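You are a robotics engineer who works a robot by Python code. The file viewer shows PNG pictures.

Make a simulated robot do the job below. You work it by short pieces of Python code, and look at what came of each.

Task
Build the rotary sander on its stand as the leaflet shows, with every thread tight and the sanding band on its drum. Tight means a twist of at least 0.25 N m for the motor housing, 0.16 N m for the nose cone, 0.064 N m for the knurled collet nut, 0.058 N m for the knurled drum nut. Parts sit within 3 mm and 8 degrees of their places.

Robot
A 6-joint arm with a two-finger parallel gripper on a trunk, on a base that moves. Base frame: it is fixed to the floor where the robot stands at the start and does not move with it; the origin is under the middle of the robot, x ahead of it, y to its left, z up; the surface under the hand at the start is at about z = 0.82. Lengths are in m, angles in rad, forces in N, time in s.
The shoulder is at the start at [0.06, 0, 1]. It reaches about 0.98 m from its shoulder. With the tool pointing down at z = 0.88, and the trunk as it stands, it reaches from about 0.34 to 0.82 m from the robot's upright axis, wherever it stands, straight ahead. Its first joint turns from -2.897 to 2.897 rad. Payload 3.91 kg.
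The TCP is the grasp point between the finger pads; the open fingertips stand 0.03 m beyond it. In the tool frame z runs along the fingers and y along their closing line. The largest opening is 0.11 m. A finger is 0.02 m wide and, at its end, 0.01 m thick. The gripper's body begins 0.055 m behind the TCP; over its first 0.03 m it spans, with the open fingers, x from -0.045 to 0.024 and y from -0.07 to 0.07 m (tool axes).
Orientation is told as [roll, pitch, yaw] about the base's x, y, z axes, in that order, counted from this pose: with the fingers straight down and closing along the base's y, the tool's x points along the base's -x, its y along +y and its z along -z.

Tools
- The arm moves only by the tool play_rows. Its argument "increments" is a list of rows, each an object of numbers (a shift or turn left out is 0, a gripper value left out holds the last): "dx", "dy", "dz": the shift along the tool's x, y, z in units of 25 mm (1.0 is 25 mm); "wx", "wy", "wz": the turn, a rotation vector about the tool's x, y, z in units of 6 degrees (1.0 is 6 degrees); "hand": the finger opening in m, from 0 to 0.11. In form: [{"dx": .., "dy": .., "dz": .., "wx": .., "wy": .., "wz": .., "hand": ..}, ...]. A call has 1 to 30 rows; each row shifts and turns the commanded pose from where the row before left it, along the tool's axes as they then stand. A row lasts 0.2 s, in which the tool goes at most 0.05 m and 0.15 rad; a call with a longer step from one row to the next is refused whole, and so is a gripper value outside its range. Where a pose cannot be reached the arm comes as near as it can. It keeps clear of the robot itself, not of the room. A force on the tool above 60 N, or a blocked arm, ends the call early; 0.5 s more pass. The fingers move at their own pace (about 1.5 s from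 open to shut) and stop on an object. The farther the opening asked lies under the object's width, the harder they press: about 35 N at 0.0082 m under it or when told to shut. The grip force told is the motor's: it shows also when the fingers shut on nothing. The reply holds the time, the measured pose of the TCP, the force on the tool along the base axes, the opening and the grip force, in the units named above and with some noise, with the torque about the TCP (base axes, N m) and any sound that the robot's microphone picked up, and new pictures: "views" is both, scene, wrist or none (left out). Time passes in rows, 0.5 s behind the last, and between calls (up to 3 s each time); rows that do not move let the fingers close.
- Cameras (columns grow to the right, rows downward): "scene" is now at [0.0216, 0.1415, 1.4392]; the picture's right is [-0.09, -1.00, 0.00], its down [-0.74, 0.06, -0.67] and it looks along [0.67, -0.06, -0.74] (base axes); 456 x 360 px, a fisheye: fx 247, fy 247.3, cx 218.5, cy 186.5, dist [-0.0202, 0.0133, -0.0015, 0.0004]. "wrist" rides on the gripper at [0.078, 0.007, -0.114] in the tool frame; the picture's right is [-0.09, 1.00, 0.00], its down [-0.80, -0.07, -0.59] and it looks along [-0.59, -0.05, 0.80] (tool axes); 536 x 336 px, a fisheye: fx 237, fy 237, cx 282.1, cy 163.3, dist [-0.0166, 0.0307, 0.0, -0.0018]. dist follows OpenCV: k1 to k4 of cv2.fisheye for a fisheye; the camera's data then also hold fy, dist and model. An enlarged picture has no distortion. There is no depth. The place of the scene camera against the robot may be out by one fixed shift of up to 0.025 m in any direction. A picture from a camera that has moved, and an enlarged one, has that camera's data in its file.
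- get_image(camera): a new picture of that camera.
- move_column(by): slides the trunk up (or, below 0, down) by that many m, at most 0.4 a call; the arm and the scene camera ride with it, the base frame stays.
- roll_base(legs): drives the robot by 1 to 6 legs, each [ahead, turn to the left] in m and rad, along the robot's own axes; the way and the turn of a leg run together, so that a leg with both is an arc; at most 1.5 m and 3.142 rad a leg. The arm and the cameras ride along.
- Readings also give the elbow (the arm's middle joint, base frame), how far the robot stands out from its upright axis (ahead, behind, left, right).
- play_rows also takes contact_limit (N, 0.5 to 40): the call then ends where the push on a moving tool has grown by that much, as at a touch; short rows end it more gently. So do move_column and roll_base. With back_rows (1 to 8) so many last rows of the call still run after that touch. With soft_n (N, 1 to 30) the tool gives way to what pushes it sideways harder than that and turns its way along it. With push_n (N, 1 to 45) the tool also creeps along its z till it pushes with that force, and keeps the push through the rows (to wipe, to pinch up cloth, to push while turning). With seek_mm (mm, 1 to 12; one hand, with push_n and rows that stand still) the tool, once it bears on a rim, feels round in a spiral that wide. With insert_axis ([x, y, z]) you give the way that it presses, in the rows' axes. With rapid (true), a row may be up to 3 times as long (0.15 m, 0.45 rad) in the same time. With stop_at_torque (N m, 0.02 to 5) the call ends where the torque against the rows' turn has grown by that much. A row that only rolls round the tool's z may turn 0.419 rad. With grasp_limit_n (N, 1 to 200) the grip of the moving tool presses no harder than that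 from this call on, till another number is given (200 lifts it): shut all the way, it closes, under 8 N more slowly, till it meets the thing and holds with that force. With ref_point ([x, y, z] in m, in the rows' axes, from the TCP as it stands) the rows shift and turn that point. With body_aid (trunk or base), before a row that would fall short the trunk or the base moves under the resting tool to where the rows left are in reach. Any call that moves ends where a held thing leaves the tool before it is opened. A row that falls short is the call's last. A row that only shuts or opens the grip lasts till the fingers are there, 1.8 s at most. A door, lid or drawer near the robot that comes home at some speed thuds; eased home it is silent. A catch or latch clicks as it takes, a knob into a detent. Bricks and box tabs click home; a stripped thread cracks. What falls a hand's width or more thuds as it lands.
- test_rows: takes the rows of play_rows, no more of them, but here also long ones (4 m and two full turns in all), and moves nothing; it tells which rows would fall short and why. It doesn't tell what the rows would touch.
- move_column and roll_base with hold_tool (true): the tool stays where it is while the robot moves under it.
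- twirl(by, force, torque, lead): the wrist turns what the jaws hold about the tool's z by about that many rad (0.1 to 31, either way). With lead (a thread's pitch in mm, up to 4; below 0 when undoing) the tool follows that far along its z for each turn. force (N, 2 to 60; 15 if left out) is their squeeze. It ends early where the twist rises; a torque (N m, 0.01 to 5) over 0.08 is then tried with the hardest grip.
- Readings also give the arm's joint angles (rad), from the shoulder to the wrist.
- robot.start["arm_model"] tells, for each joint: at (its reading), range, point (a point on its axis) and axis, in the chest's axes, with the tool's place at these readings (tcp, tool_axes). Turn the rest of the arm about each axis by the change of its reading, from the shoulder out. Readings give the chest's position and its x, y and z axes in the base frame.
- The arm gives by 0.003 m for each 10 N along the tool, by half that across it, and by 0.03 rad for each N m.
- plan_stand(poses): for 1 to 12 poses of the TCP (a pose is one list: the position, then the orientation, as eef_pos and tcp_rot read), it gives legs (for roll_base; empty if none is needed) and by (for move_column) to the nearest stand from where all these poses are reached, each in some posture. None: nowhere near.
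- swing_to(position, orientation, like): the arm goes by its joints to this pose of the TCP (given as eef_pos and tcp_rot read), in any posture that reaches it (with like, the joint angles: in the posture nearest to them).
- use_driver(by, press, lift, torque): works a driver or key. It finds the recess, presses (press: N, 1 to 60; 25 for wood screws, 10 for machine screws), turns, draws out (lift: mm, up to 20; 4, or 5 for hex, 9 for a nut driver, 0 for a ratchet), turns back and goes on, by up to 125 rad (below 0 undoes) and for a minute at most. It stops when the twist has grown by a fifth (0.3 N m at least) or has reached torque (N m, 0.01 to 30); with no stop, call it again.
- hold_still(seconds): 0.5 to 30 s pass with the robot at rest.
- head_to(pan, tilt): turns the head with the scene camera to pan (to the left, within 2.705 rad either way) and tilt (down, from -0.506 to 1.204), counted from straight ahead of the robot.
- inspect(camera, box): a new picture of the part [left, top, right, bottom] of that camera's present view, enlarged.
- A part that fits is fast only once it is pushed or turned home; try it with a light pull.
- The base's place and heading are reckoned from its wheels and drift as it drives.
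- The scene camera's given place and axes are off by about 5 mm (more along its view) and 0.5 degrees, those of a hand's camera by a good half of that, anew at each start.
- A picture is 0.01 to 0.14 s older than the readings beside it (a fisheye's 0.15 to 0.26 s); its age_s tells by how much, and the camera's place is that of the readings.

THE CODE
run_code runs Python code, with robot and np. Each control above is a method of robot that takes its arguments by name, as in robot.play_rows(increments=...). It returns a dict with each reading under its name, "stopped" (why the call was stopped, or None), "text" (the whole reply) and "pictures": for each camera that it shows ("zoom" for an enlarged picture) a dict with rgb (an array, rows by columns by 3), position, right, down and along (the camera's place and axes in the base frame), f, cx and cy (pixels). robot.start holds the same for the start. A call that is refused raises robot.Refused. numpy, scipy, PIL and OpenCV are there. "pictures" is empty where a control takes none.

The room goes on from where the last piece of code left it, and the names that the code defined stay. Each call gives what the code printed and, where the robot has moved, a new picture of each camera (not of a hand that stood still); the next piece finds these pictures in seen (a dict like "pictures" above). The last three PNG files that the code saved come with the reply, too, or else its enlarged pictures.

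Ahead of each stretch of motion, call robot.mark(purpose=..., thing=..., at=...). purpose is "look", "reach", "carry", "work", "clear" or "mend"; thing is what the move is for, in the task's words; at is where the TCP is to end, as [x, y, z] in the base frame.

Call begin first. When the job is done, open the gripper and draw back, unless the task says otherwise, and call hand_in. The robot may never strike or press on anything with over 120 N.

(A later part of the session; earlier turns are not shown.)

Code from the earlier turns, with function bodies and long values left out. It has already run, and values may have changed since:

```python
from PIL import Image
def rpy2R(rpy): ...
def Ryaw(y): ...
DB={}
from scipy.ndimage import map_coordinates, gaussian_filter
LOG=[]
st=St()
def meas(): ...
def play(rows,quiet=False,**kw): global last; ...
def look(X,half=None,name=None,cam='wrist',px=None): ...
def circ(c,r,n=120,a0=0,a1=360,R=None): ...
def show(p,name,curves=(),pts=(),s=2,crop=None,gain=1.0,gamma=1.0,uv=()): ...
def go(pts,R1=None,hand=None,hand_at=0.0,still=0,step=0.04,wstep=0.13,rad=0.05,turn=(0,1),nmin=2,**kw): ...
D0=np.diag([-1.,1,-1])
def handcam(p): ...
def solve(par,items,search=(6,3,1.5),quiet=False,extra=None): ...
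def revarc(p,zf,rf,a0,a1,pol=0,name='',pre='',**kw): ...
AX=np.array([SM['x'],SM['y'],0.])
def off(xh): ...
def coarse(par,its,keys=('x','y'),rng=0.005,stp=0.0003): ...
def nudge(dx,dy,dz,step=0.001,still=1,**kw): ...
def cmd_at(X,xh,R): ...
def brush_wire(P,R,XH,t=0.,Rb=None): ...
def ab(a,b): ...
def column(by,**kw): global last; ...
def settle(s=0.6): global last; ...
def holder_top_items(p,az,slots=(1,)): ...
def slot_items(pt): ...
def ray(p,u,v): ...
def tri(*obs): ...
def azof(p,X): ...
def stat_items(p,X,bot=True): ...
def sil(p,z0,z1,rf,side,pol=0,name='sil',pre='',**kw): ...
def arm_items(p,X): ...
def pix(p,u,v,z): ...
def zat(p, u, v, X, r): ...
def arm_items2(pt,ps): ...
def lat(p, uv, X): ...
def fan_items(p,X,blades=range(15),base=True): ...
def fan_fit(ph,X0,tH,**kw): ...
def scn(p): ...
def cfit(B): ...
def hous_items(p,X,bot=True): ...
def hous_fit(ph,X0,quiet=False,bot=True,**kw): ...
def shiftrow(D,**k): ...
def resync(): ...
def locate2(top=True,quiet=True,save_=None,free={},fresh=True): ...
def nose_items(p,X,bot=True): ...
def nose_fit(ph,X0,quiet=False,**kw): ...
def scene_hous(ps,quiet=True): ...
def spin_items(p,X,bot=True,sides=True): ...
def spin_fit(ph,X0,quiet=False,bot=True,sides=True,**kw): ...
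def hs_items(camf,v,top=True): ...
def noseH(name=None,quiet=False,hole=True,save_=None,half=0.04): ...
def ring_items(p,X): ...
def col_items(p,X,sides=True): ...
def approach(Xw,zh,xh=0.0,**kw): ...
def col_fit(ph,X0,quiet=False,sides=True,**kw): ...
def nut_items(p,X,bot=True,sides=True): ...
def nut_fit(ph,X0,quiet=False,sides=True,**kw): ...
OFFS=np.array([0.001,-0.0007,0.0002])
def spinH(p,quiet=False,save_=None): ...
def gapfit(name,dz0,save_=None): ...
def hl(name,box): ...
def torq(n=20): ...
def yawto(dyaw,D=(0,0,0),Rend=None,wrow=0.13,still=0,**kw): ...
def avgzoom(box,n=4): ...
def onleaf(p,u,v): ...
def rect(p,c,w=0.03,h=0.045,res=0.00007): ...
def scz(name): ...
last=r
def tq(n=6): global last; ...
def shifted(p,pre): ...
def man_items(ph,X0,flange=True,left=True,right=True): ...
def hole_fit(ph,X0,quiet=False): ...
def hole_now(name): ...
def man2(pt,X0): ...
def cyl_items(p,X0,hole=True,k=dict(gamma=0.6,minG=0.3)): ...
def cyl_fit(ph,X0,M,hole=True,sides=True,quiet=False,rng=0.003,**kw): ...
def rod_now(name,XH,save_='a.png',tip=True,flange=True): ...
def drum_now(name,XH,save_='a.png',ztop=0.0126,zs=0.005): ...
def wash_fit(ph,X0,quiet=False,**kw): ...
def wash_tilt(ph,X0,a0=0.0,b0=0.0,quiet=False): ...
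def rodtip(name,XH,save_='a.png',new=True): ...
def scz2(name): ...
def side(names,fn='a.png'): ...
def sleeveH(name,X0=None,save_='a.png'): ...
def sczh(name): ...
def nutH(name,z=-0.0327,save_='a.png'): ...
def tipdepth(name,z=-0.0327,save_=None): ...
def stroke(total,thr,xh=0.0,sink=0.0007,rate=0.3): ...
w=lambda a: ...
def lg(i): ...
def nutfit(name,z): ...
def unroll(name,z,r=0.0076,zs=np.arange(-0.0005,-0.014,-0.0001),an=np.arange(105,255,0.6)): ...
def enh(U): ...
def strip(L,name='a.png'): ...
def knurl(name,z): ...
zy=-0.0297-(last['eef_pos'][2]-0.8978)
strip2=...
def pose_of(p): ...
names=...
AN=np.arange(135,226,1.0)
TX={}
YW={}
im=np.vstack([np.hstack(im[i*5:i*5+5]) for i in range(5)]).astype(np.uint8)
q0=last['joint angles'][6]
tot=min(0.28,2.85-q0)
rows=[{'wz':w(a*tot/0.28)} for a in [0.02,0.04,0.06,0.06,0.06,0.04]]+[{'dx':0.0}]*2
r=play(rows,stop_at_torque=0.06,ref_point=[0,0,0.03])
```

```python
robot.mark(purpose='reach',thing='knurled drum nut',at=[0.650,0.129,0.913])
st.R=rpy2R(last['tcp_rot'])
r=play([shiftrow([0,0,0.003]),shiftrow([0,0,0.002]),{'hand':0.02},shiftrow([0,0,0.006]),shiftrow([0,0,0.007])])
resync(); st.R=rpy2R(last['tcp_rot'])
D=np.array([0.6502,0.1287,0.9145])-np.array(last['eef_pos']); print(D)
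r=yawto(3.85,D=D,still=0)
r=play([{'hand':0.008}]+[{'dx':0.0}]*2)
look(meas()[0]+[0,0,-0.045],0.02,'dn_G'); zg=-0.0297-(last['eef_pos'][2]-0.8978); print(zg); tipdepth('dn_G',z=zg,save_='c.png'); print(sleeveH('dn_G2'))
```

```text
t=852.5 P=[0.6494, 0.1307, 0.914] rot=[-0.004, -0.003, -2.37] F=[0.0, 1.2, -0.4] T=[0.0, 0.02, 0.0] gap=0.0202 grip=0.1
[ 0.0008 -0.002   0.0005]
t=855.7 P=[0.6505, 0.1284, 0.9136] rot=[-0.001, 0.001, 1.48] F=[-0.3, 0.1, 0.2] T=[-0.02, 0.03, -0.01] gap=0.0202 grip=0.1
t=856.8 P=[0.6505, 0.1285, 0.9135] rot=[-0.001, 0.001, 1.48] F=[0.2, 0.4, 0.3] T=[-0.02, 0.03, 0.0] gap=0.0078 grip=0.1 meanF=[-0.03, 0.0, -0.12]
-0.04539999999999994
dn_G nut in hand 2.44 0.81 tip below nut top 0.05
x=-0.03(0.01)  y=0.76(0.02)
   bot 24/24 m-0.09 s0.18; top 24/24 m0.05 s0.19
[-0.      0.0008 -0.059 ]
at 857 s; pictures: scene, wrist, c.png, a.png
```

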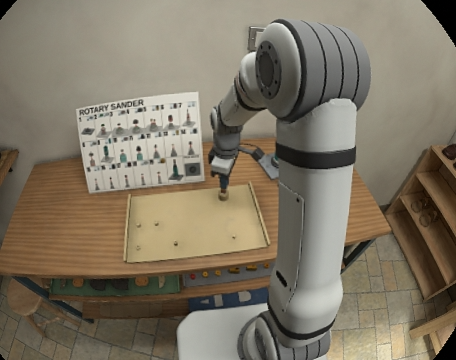

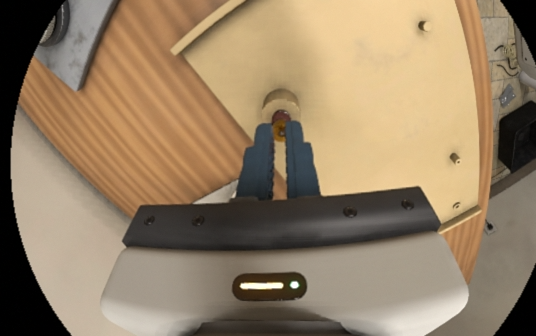

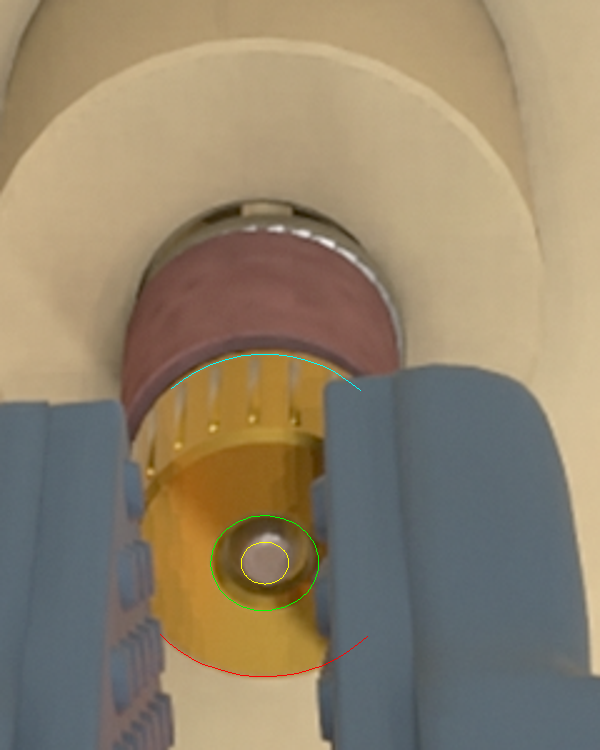

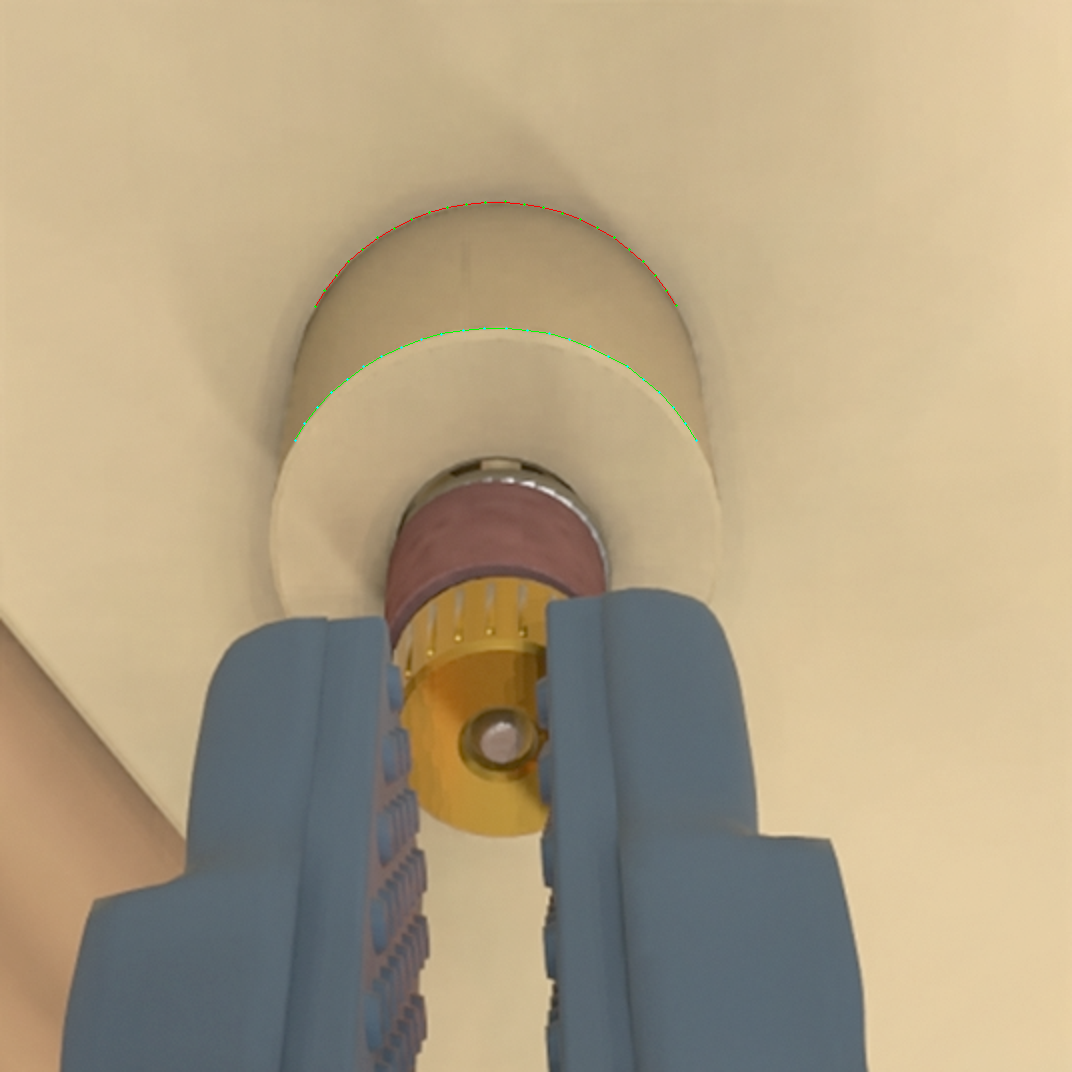

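```python
robot.mark(purpose='work',thing='knurled drum nut',at=[0.650,0.131,0.909])
Pm,Rm=meas(); st.R=Rm; d=(Rm@D0)@np.array([0.0022,0.0008,0]); d[2]=0
ds=[0.0015,0.0012,0.0015,0.003,0.004,0.004,0.003,0.0012]
rows=[shiftrow(d*0.6+[0,0,-0.0003]),shiftrow(d*0.4+[0,0,-0.0006])]+[shiftrow([-0.0006*x/0.016*(i>1),0,-x]) for i,x in enumerate(ds)]+[{'dx':0.0}]*2
r=play(rows); q0=last['joint angles'][6]
look(meas()[0]+[0,0,-0.045],0.02,'dn_H'); zh=-0.0412; tipdepth('dn_H',z=zh,save_='b.png'); ph,v=nutfit('dn_H',zh)
if 30<last['wrist_force'][2]<42 and np.hypot(v.x,v.y)<0.002 and np.hypot(*last['mean force'][:2])<6:
    rows=[{'wz':w(a),'dz':a*0.0002/0.025} for a in [0.02,0.04]+[0.06]*11+[0.04,0.02]]+[{'dx':0.0}]*2
    r=play(rows,stop_at_torque=0.13,ref_point=[-v.x,v.y,0.03]); print(r['stopped'],last['joint angles'][6]-q0)
    look(meas()[0]+[0,0,-0.045],0.02,'dn_I'); tipdepth('dn_I',z=zh,save_='c.png')
    strip2([('dn_G',zg),('dn_H',zh),('dn_I',zh)])
```

```text
t=859.3 P=[0.6499, 0.132, 0.9076] rot=[-0.011, -0.004, 1.478] F=[-1.0, -3.0, 35.9] T=[-0.12, 0.06, -0.03] gap=0.0079 grip=0.5 meanF=[-0.24, -3.67, 35.11]
dn_H nut in hand -0.10 0.31 tip below nut top 0.15
t=864.0 P=[0.65, 0.1324, 0.9077] rot=[-0.007, -0.005, 0.7] F=[0.4, -3.8, 34.6] T=[-0.17, 0.05, 0.04] gap=0.0076 grip=0.1 meanF=[0.43, -3.96, 34.11]
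None 0.787
dn_I nut in hand -0.35 0.19 tip below nut top 0.15
at 864 s; pictures: scene, wrist, b.png, c.png, a.png
```

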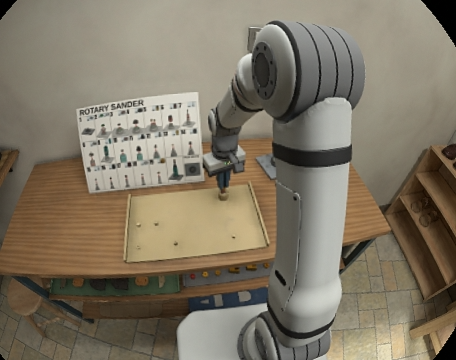

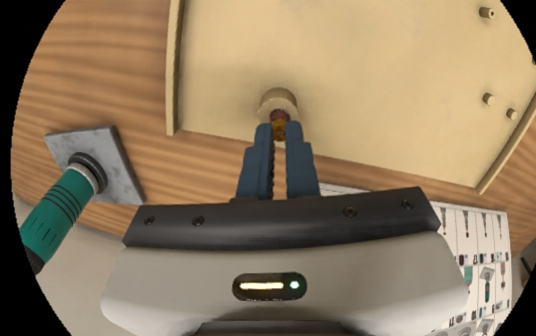

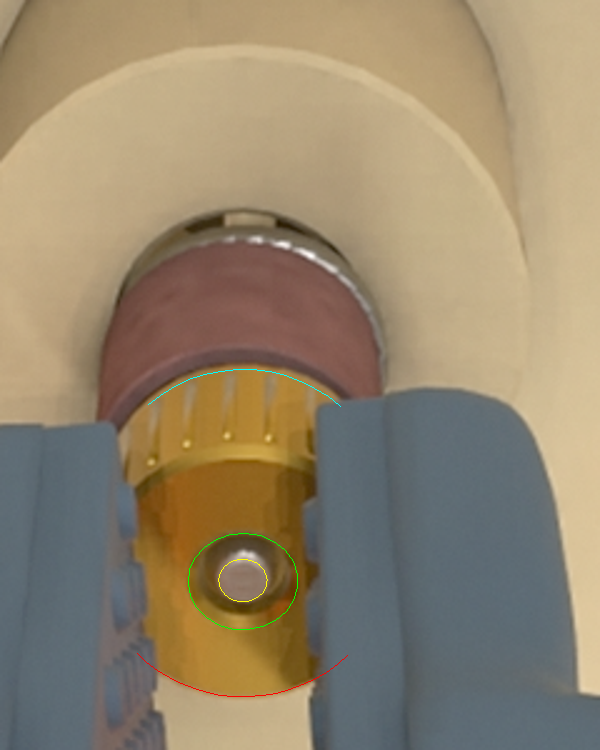

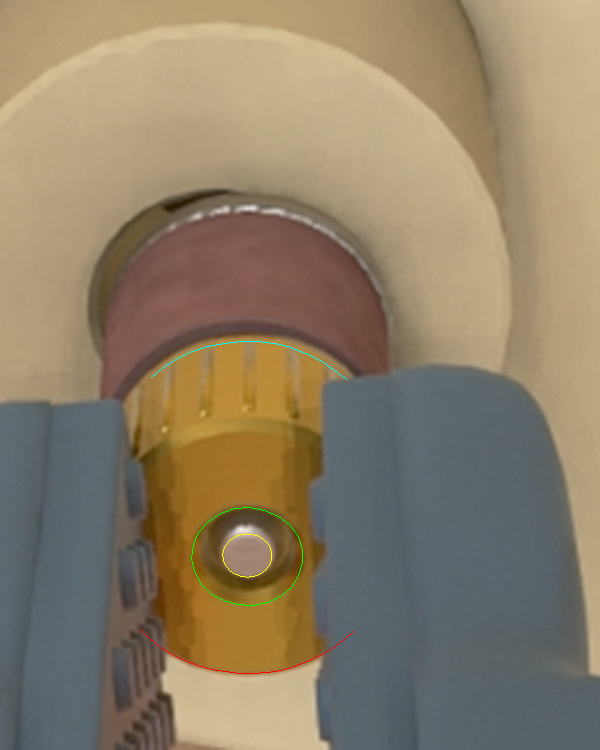

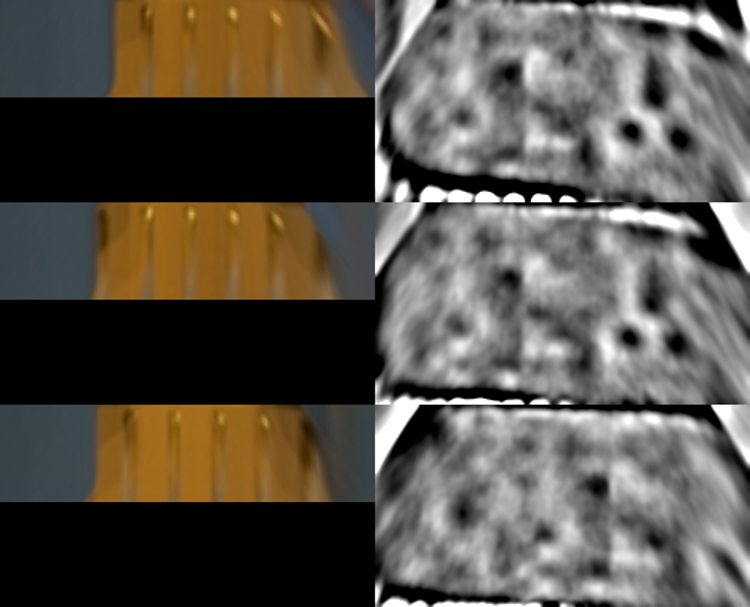

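```python
ph,v=nutfit('dn_I',zh); st.R=rpy2R(last['tcp_rot']); q0=last['joint angles'][6]
rows=[{'wz':w(a)} for a in [0.03,0.06]+[0.08]*6+[0.05]]+[{'wz':w(a),'dz':-d/0.025} for a,d in ((0.04,0.005),(0.02,0.006),(0.01,0.005),(0.0,0.003))]+[{'hand':0.022}]+[{'dx':0.0}]
r=play(rows,stop_at_torque=0.16,ref_point=[-v.x,v.y,0.03]); print(r['stopped'],last['joint angles'][6]-q0)
look(meas()[0]+[0,0,-0.045],0.02,'dn_J'); zj=-0.0297-(last['eef_pos'][2]-0.8978); print(zj); tipdepth('dn_J',z=zj,save_='c.png'); print(sleeveH('dn_J2',save_='b.png'))
strip2([('dn_H',zh),('dn_I',zh),('dn_J',zj)])
```

```text
t=868.1 P=[0.6496, 0.1318, 0.9122] rot=[0.002, -0.001, 0.006] F=[-0.3, -0.5, 0.0] T=[-0.03, -0.02, 0.0] gap=0.0218 grip=0.0 meanF=[0.12, 0.44, 0.11]
None 0.679
-0.04409999999999997
dn_J nut in hand -0.10 0.16 tip below nut top 0.15
x=-0.66(0.02)  y=-1.96(0.03)
   bot 24/24 m-0.10 s0.36; top 24/24 m0.07 s0.28
[-0.0007 -0.002  -0.0577]
at 868 s; pictures: scene, wrist, c.png, b.png, a.png
```

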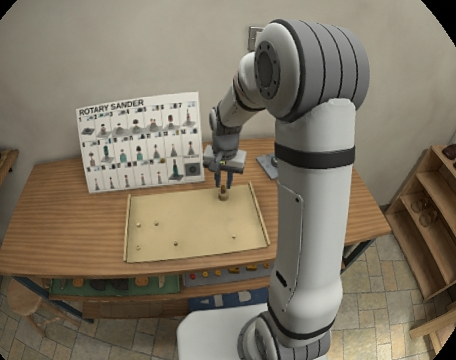

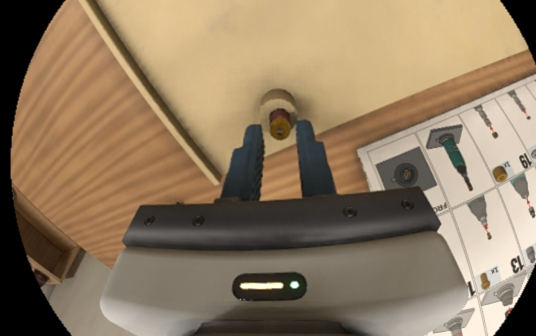

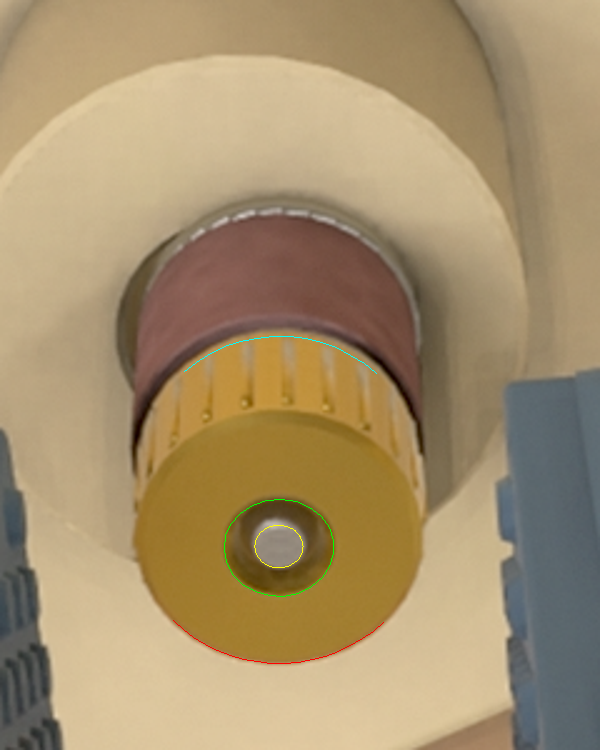

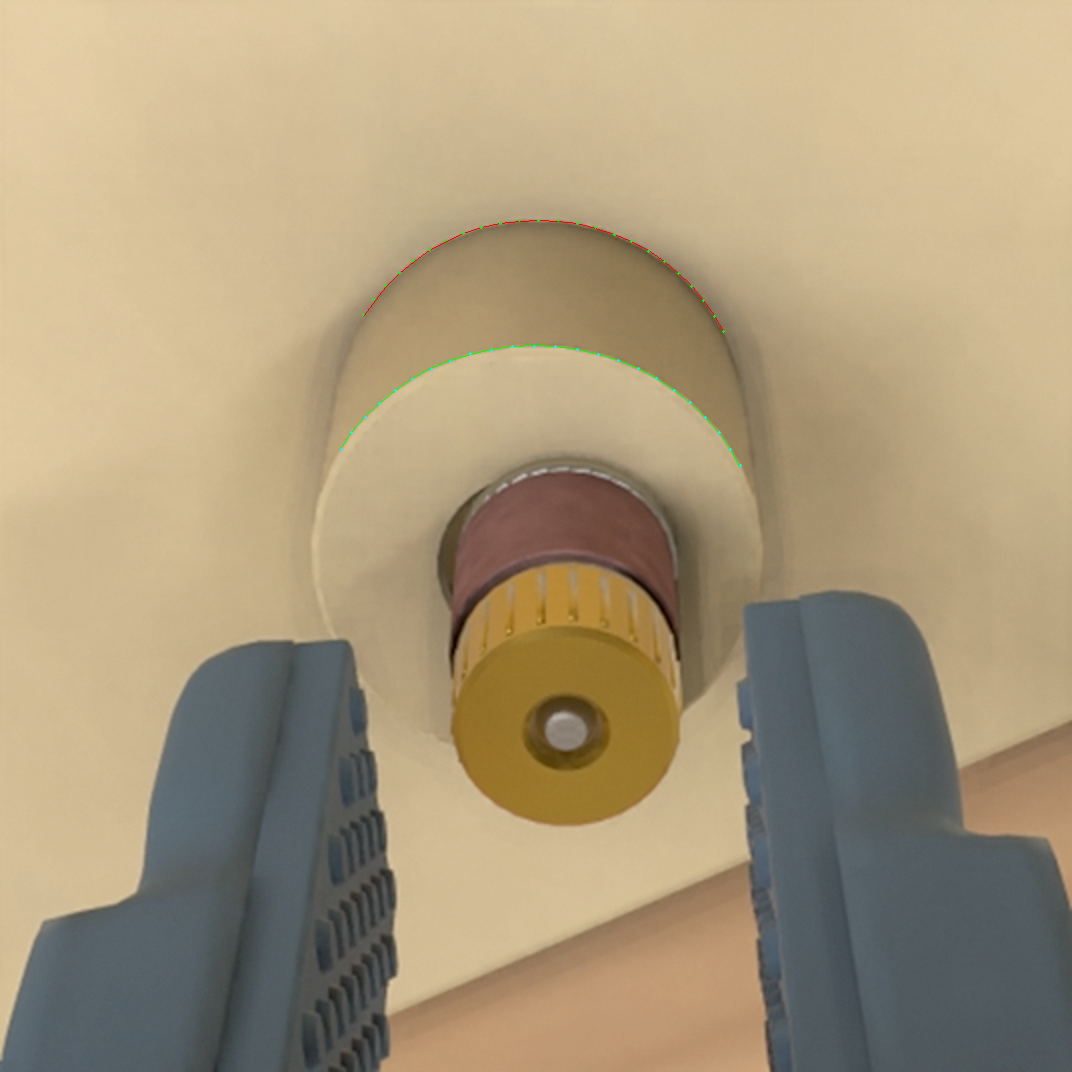

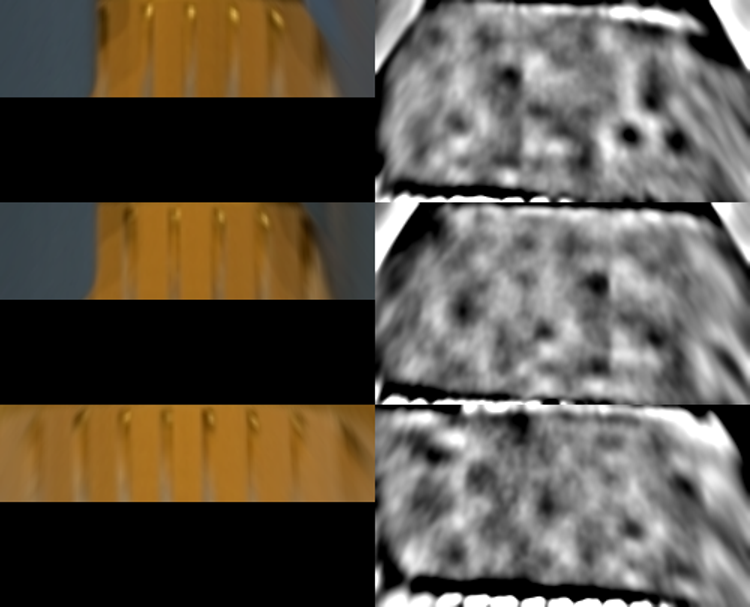

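```python
robot.mark(purpose='reach',thing='knurled drum nut',at=[0.6496,0.1318,0.901])
st.R=rpy2R(last['tcp_rot'])
r=play([shiftrow([0,0,-d]) for d in (0.003,0.004,0.003,0.0011)]+[{'hand':0.0}]+[{'dx':0.0}]*3,grasp_limit_n=15)
look(meas()[0]+[0,0,-0.04],0.02,'dn_K'); zk=-0.0297-(last['eef_pos'][2]-0.8978); print(zk); tipdepth('dn_K',z=zk,save_='c.png')
print(OFFS)
```

```text
t=870.5 P=[0.6495, 0.1307, 0.9011] rot=[0.001, -0.001, 0.006] F=[0.0, -0.3, -0.3] T=[-0.02, -0.01, 0.02] gap=0.0136 grip=14.4 meanF=[0.18, 0.36, -0.1]
-0.032999999999999974
dn_K nut in hand 0.25 -0.09 tip below nut top 0.25
[ 0.001  -0.0007  0.0002]
at 871 s; pictures: scene, wrist, c.png
```

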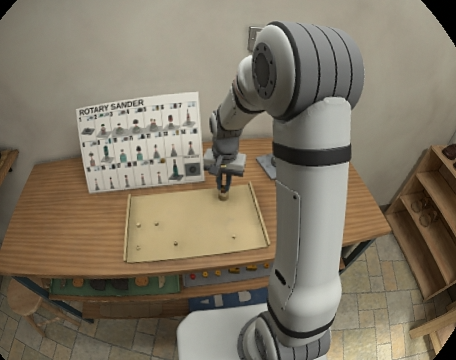

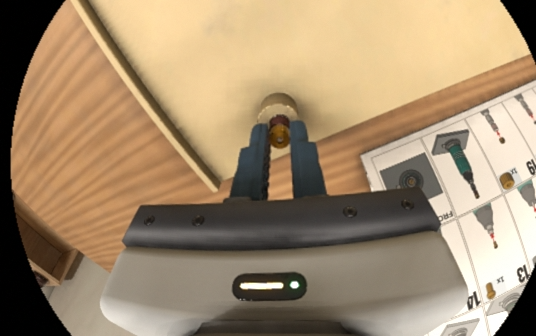

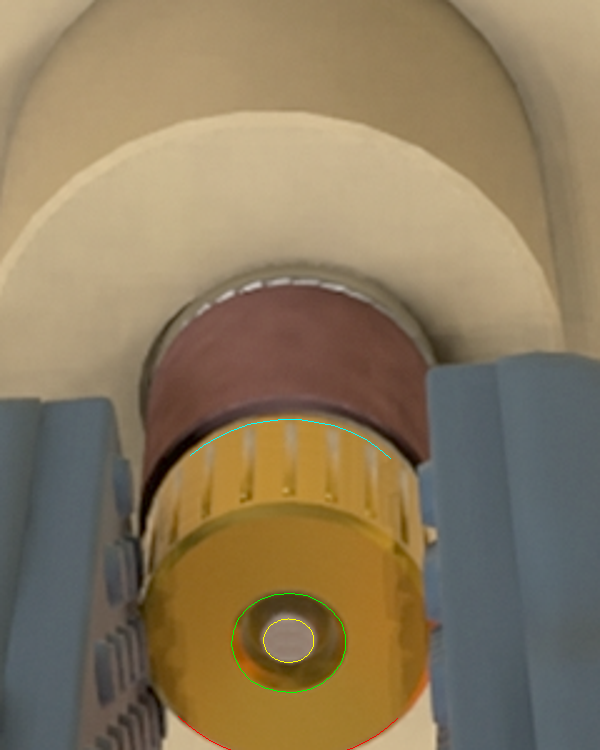

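```python
resync(); R1=Ryaw(0.0); TIPH=np.array([0.0002,-0.0001,-0.0706])
tgt=cmd_at([AX[0],AX[1],1.0357+0.012],TIPH,R1)+[-0.0005,0.001,0]
robot.mark(purpose='carry',thing='mandrel with drum, sanding band, washer and knurled drum nut',at=[float(x) for x in tgt])
r=go([st.P+[0,0,0.12],tgt+[-0.11,0.08,0.016],tgt],R1=R1,still=4,rad=0.05,step=0.045)
noseH(hole=False,quiet=True); p=look([AX[0],AX[1],1.052],0.024,'re1'); ph=handcam(p)
Hn=st.tR.T@(np.array([AX[0],AX[1],1.0357])-st.tP)
show(ph,'a.png',[circ(Hn,0.00293),circ(TIPH,0.0016),circ(TIPH+[0,0,0.0234],0.0078),circ(Hn-[0,0,0.0008],0.0085)],s=2,gamma=0.6)
scz2('s_r1'); side(['s_m1','s_r1'])
```

```text
t=874.0 P=[0.855, -0.0344, 1.117] rot=[-0.002, -0.002, 0.007] F=[0.8, 0.0, -0.5] T=[-0.06, 0.0, -0.03] gap=0.0136 grip=14.2 meanF=[-0.04, -0.28, -0.01]
  rows 17 meas-cmd mm [ 0.89  0.18 -1.1 ] mrad [-2. -2.  7.]
true [ 856.72  -34.49 1118.88] -cmd [2.62 0.09 0.78] [ 0.6 -2.6  8.3] -meas [ 1.72 -0.09  1.88] [ 2.6 -0.6  1.3] -A [0.53 0.2  1.26] [ 2.  -1.3  2.2] n 242
by nose: true [ 855.89  -33.96 1118.83] -cmd [1.78 0.62 0.73]
at 874 s; pictures: scene, wrist, a.png
```

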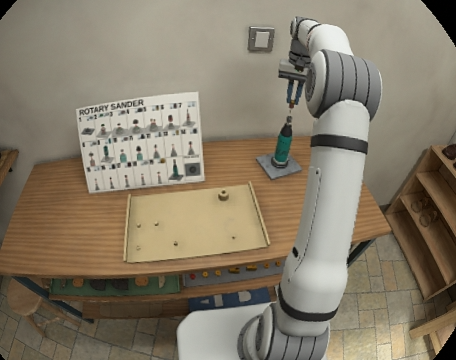

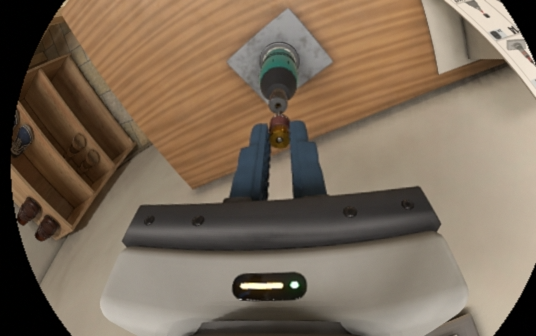

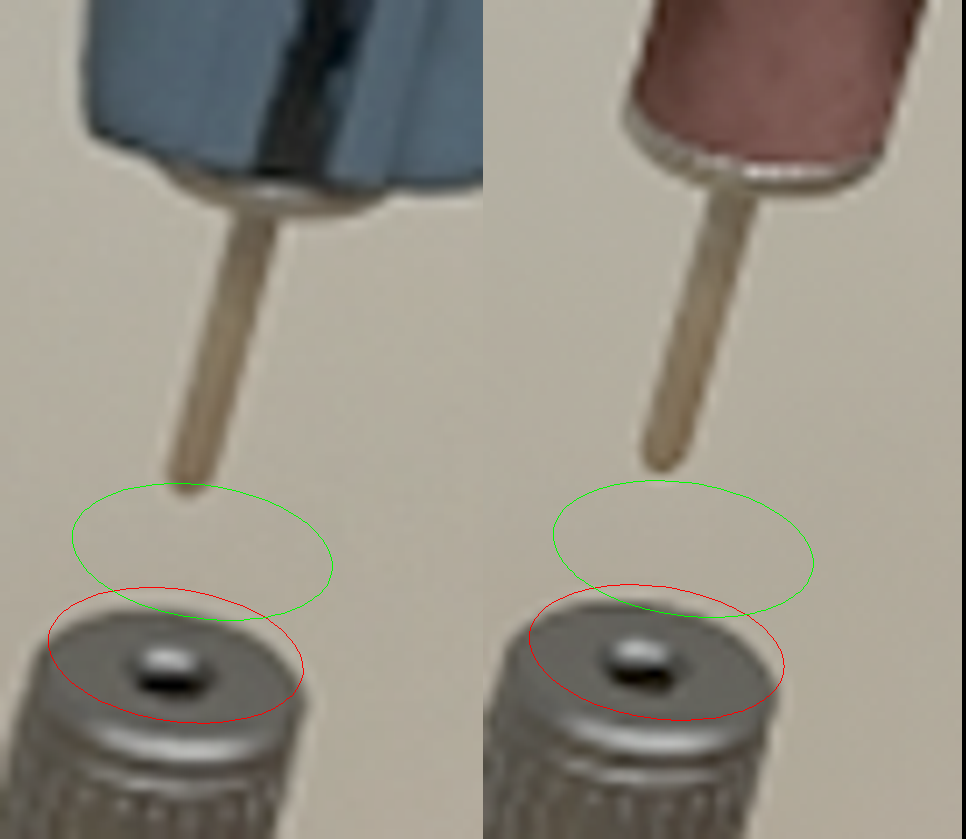

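```python
v,its=hole_fit(ph,Hn); Hn1=np.array([v.x,v.y,v.z]); print(Hn*1000,Hn1*1000)
show(ph,'b.png',[circ(Hn1,0.00293),circ(TIPH,0.0016),circ(TIPH+[0,0,0.0234],0.0078),circ(Hn1-[0,0,0.0008],0.0085)],crop=(160,120,380,440),s=4,gamma=0.6)
```

```text
x=-0.34(0.02)  y=-1.84(0.02)
   hole 27/30 m-0.26 s0.22; far 12/12 m0.20 s0.09; far 12/12 m0.17 s0.12
[ -0.2633  -2.2507 -83.1336] [ -0.338   -1.8362 -83.1336]
at 874 s; pictures: b.png
```

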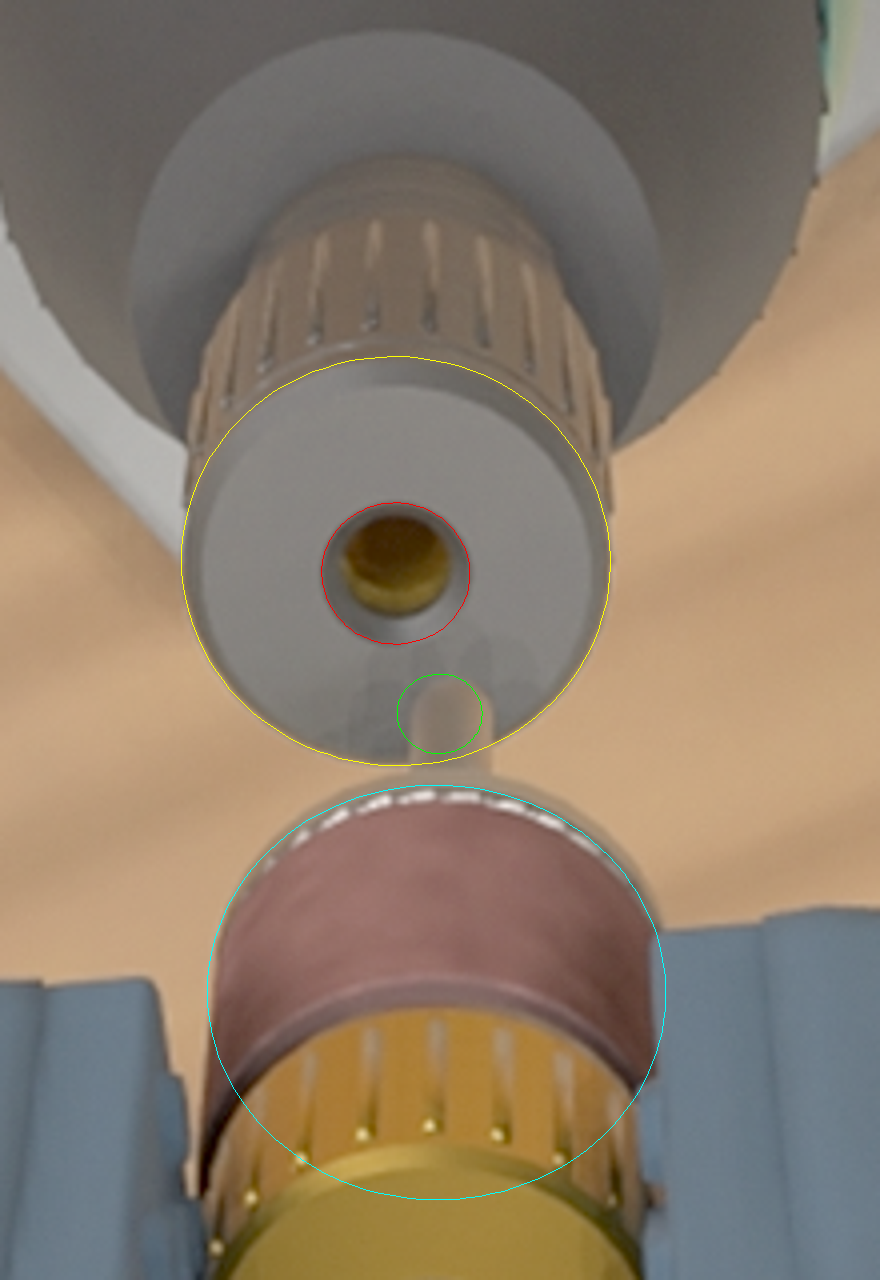

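```python
TIPH=np.array([0.0002,0.00035,-0.0706])
r=nudge(-0.0002,-0.0009,-0.008,step=0.003,still=3)
Hn=hole_now('re2'); ph=handcam(DB['re2'])
show(ph,'b.png',[circ(Hn,0.00293),circ(TIPH,0.0016),circ(Hn-[0,0,0.0008],0.0085)],crop=(170,150,370,420),s=4,gamma=0.6)
scz2('s_r2'); side(['s_m2','s_r2'],'c.png')
```

```text
t=875.7 P=[0.8567, -0.0353, 1.1105] rot=[-0.002, -0.002, 0.007] F=[0.8, 1.2, 0.2] T=[0.02, -0.01, -0.06] gap=0.0136 grip=13.9 meanF=[-0.3, -0.12, -0.13]
  rows 8 meas-cmd mm [2.79 0.18 0.4 ] mrad [-2. -2.  7.]
true [ 857.5   -35.16 1111.62] -cmd [3.6  0.31 1.52] [ 0.6 -2.7  8.2] -meas [0.8  0.14 1.12] [ 2.6 -0.7  1.3] -A [-0.39  0.91  1.37] [ 3.  -2.2  3. ] n 241
by nose: true [ 856.72  -34.68 1111.58] -cmd [2.81 0.8  1.48]
x=-0.33(0.02)  y=-1.32(0.03)
   hole 12/24 m0.37 s0.64; groove 16/16 m-0.00 s0.13; far 4/8 m0.02 s0.58; far 3/8 m-0.31 s0.73
tip-hole (world) [0.512  1.6823 5.2753]
at 876 s; pictures: scene, wrist, a.png, b.png, c.png
```

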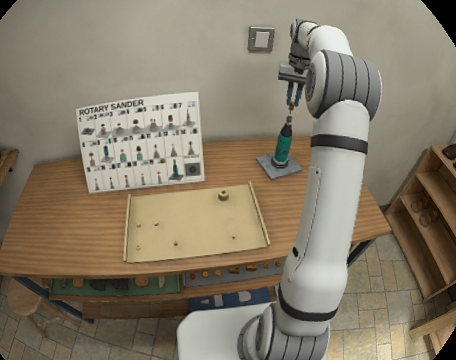

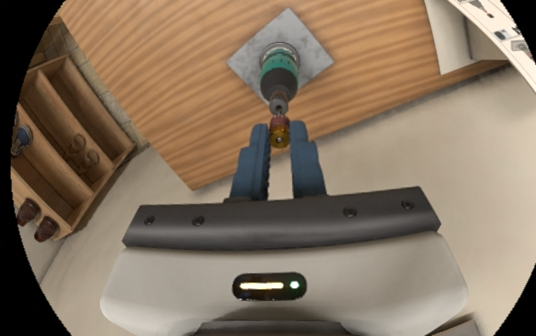

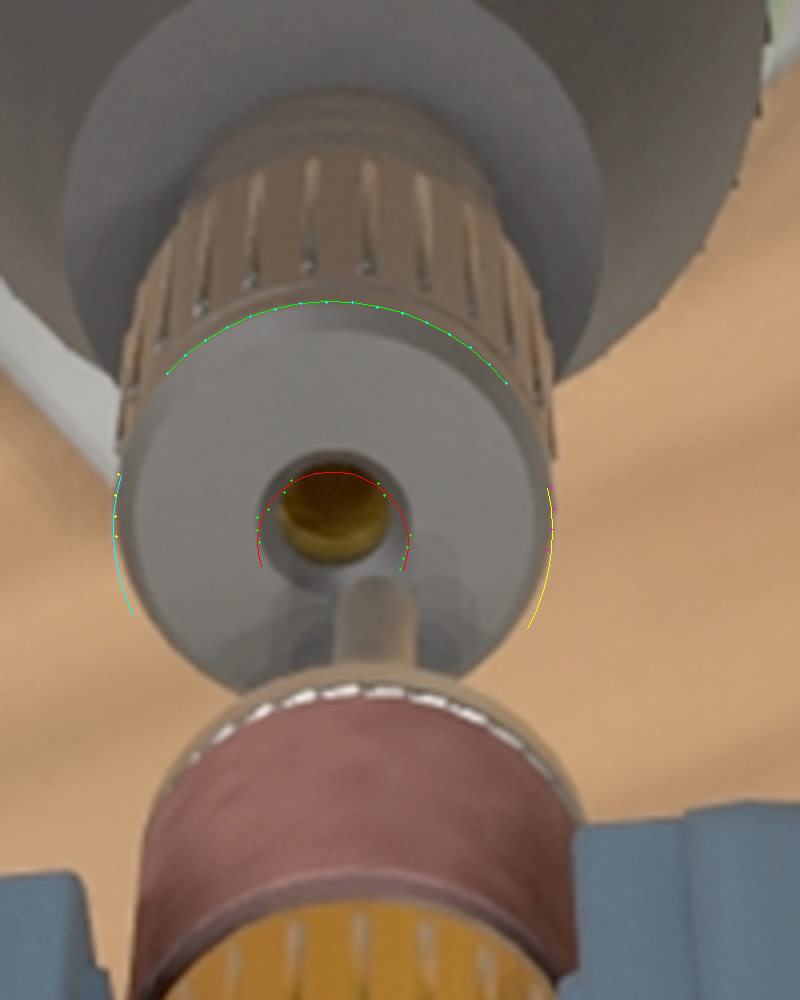

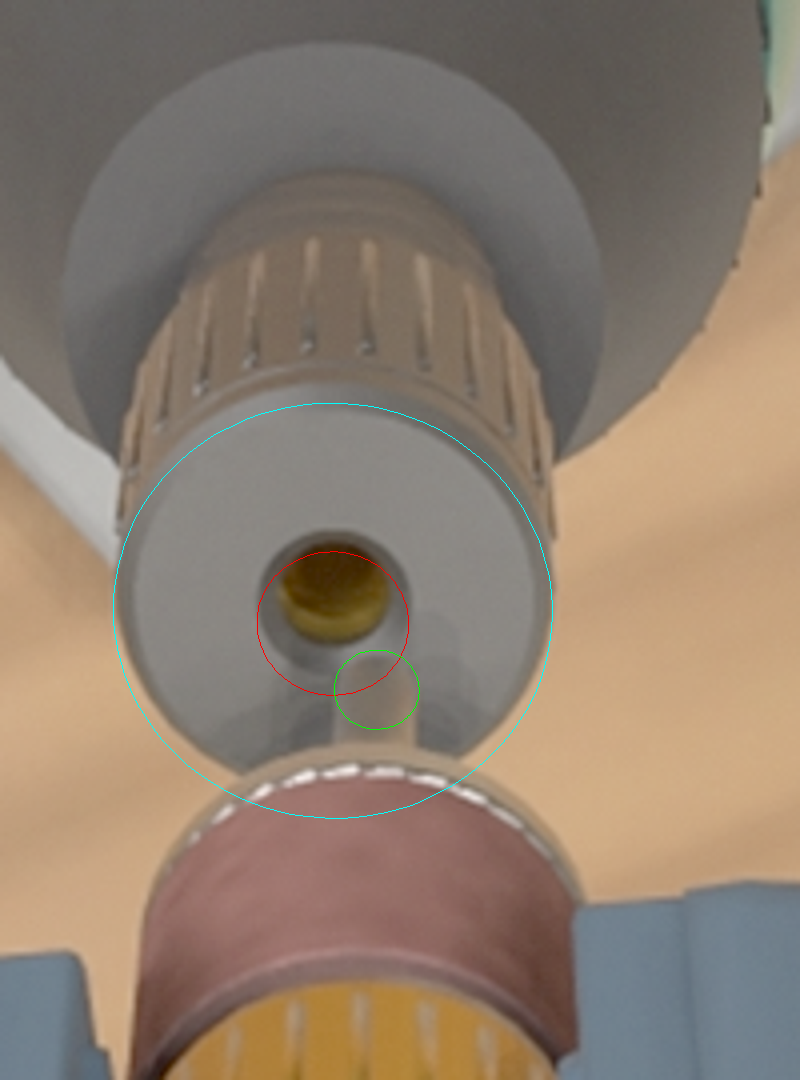

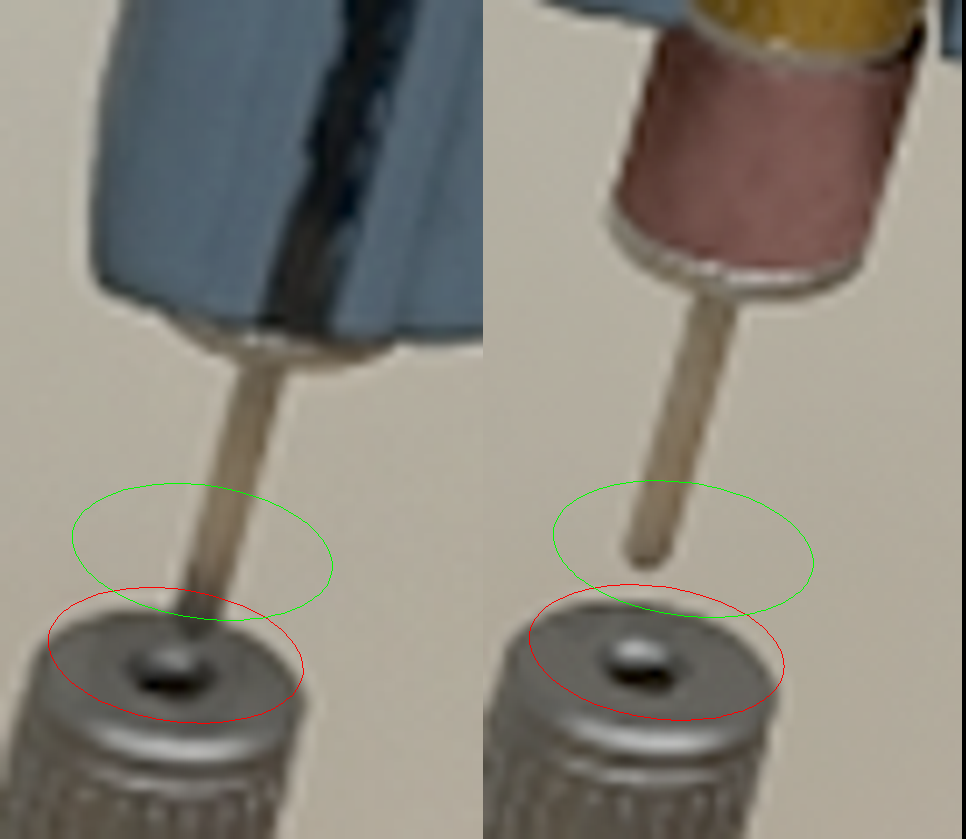

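```python
def hole2(name,fn='b.png'):
    noseH(hole=False,quiet=True); p=look([AX[0],AX[1],1.045],0.02,name); ph=handcam(p); X0=st.tR.T@(np.array([AX[0],AX[1],1.0357])-st.tP)+[0,0.0004,0]
    a=azof(ph,X0); k=dict(gamma=0.7,minG=0.3)
    its=[revarc(ph,0.0,0.00293,a-80,a+80,1,'hole',n=20,**k),revarc(ph,-0.0008,0.0085,a+85,a+135,0,'far',n=10,**k),revarc(ph,-0.0008,0.0085,a-135,a-85,0,'far',n=10,**k)]
    v=solve(coarse(dict(x=(X0[0],0.001),y=(X0[1],0.001),z=X0[2]),its,rng=0.0006,stp=0.0002),its,(2,1.5,1.2)); Hn=np.array([v.x,v.y,v.z]); print('hole',Hn*1000,'tip-hole',st.tR@(TIPH-Hn)*1000)
    show(ph,fn,[circ(Hn,0.00293),circ(TIPH,0.0016),circ(Hn-[0,0,0.0008],0.0085)],crop=(170,150,370,420),s=4,gamma=0.6); return Hn
r=nudge(-0.0012,-0.0013,-0.002,step=0.0012,still=3)
Hn=hole2('re3'); scz2('s_r3'); side(['s_m2','s_r3'],'c.png')
```

```text
t=877.2 P=[0.8548, -0.0379, 1.1075] rot=[-0.002, -0.002, 0.007] F=[0.5, 0.3, 0.7] T=[-0.01, 0.03, -0.03] gap=0.0136 grip=14.3 meanF=[0.01, -0.19, 0.37]
  rows 7 meas-cmd mm [ 2.09 -1.12 -0.6 ] mrad [-2. -2.  7.]
true [ 856.57  -36.46 1107.92] -cmd [ 3.86  0.32 -0.18] [ 0.7 -1.8  8.1] -meas [1.77 1.44 0.42] [2.7 0.2 1.1] -A [ 0.61  0.18 -0.2 ] [ 1.9 -1.6  2.9] n 242
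by nose: true [ 855.55  -35.97 1107.87] -cmd [ 2.84  0.81 -0.23]
x=-0.04(0.02)  y=0.10(0.02)
   hole 20/20 m0.05 s0.15; far 10/10 m0.24 s0.08; far 10/10 m0.23 s0.11
hole [ -0.0435   0.1042 -72.1673] tip-hole [0.2386 0.2506 1.5673]
at 877 s; pictures: scene, wrist, b.png, c.png
```

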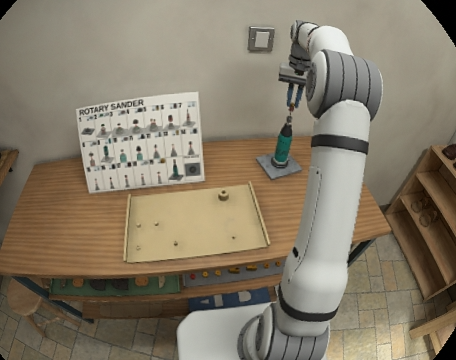

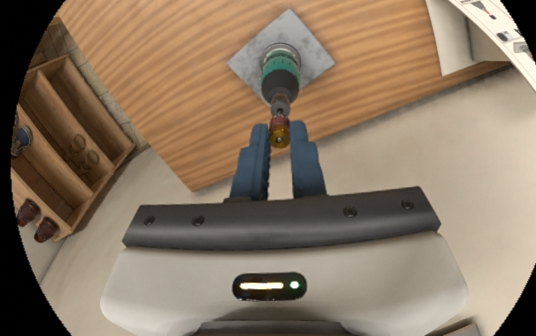

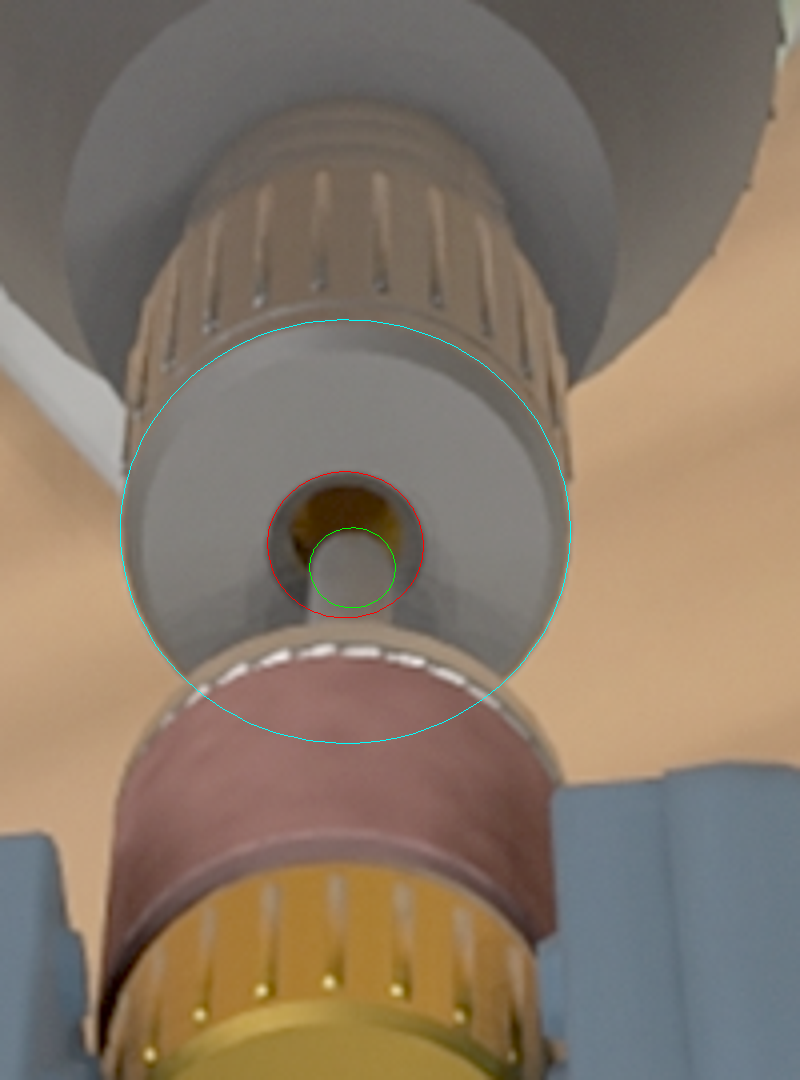

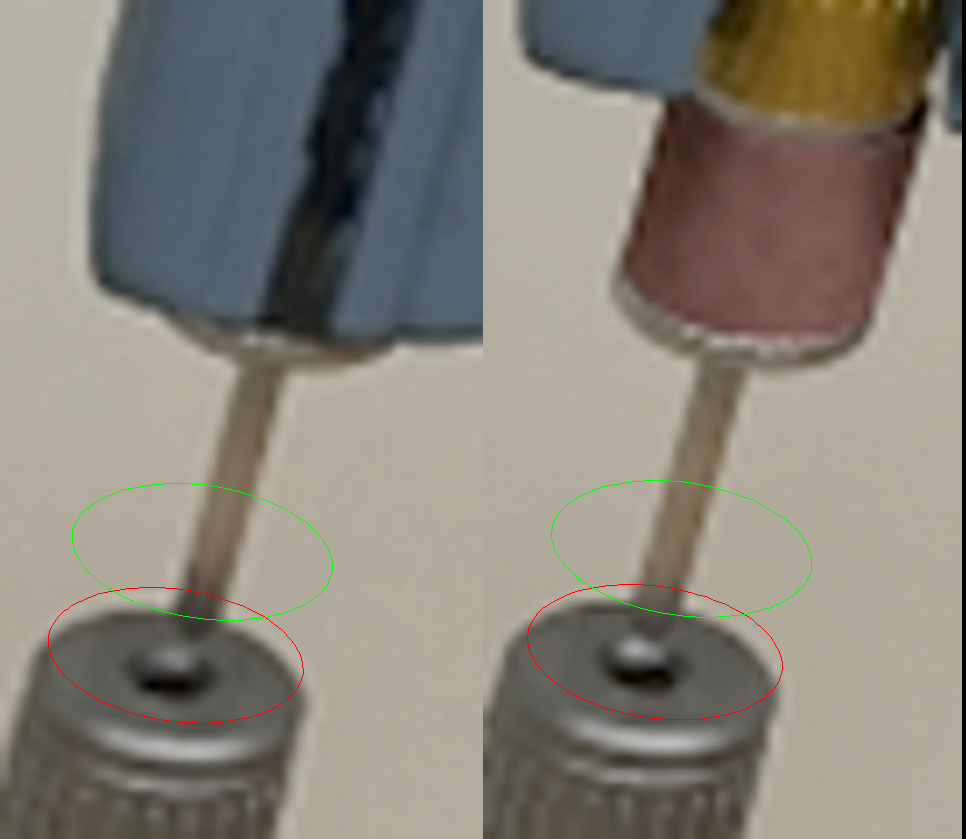

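```python
robot.mark(purpose='carry',thing='mandrel with drum, sanding band, washer and knurled drum nut',at=[0.8555,-0.0364,1.0905])
ds=[0.0005,0.0009]+[0.0012]*9+[0.0008]*2+[0.0006]*10; print(sum(ds))
rows=[shiftrow([-0.00001,-0.00001,-d]) for d in ds]
r=play(rows,contact_limit=3.5); print(r['text'])
scz2('s_r4'); side(['s_n13','s_r4','s_n15'],'c.png')
noseH(hole=False,quiet=True); look([AX[0],AX[1],1.055],0.02,'re4'); show(handcam(DB['re4']),'b.png',s=2,gamma=0.6)
```

```text
0.019799999999999998
t=882.0 P=[0.8547, -0.0375, 1.0909] rot=[-0.002, -0.003, 0.007] F=[-0.4, 0.8, 3.0] T=[0.01, 0.01, 0.0] gap=0.0136 grip=14.2 | heard: snap
time: 882.0
eef_pos: [0.8547, -0.0375, 1.0909]
tcp_rot: [-0.002, -0.003, 0.007]
wrist_force: [-0.4, 0.8, 3.0]
ft_torque: [0.01, 0.01, 0.0]
finger_gap: 0.0136
grip_force: 14.2
joint angles: [0.271, 0.576, 0.0, 1.148, -0.002, 1.414, 0.063]
elbow: [0.483, -0.0643, 1.3168]
joints allow a turn about the tool's z of: [2.793, -2.967]
trunk travel left (down, up): [-0.425, 0.185]
robot x, y, heading: [0.1776, -0.1023, 0.343]
stands out: [0.706, 0.26, 0.263, 0.263]
chest position: [0.178, -0.0993, 0.9995]
chest axes: [[0.9426, 0.3338, 0.0], [-0.3338, 0.9426, -0.0001], [0.0, 0.0, 1.0]]
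head pan, tilt: [-0.087, 0.831]
heard: snap
true [ 855.81  -37.52 1090.89] -cmd [  3.11  -0.74 -17.21] [ 0.5 -2.2  8. ] -meas [ 1.11 -0.02 -0.01] [2.4 0.8 1. ] -A [ 0.54 -0.09  0.93] [ 1.7 -0.3  1.5] n 230
by nose: true [ 854.62  -37.11 1090.84] -cmd [  1.92  -0.34 -17.26]
at 882 s; pictures: scene, wrist, c.png, b.png
```

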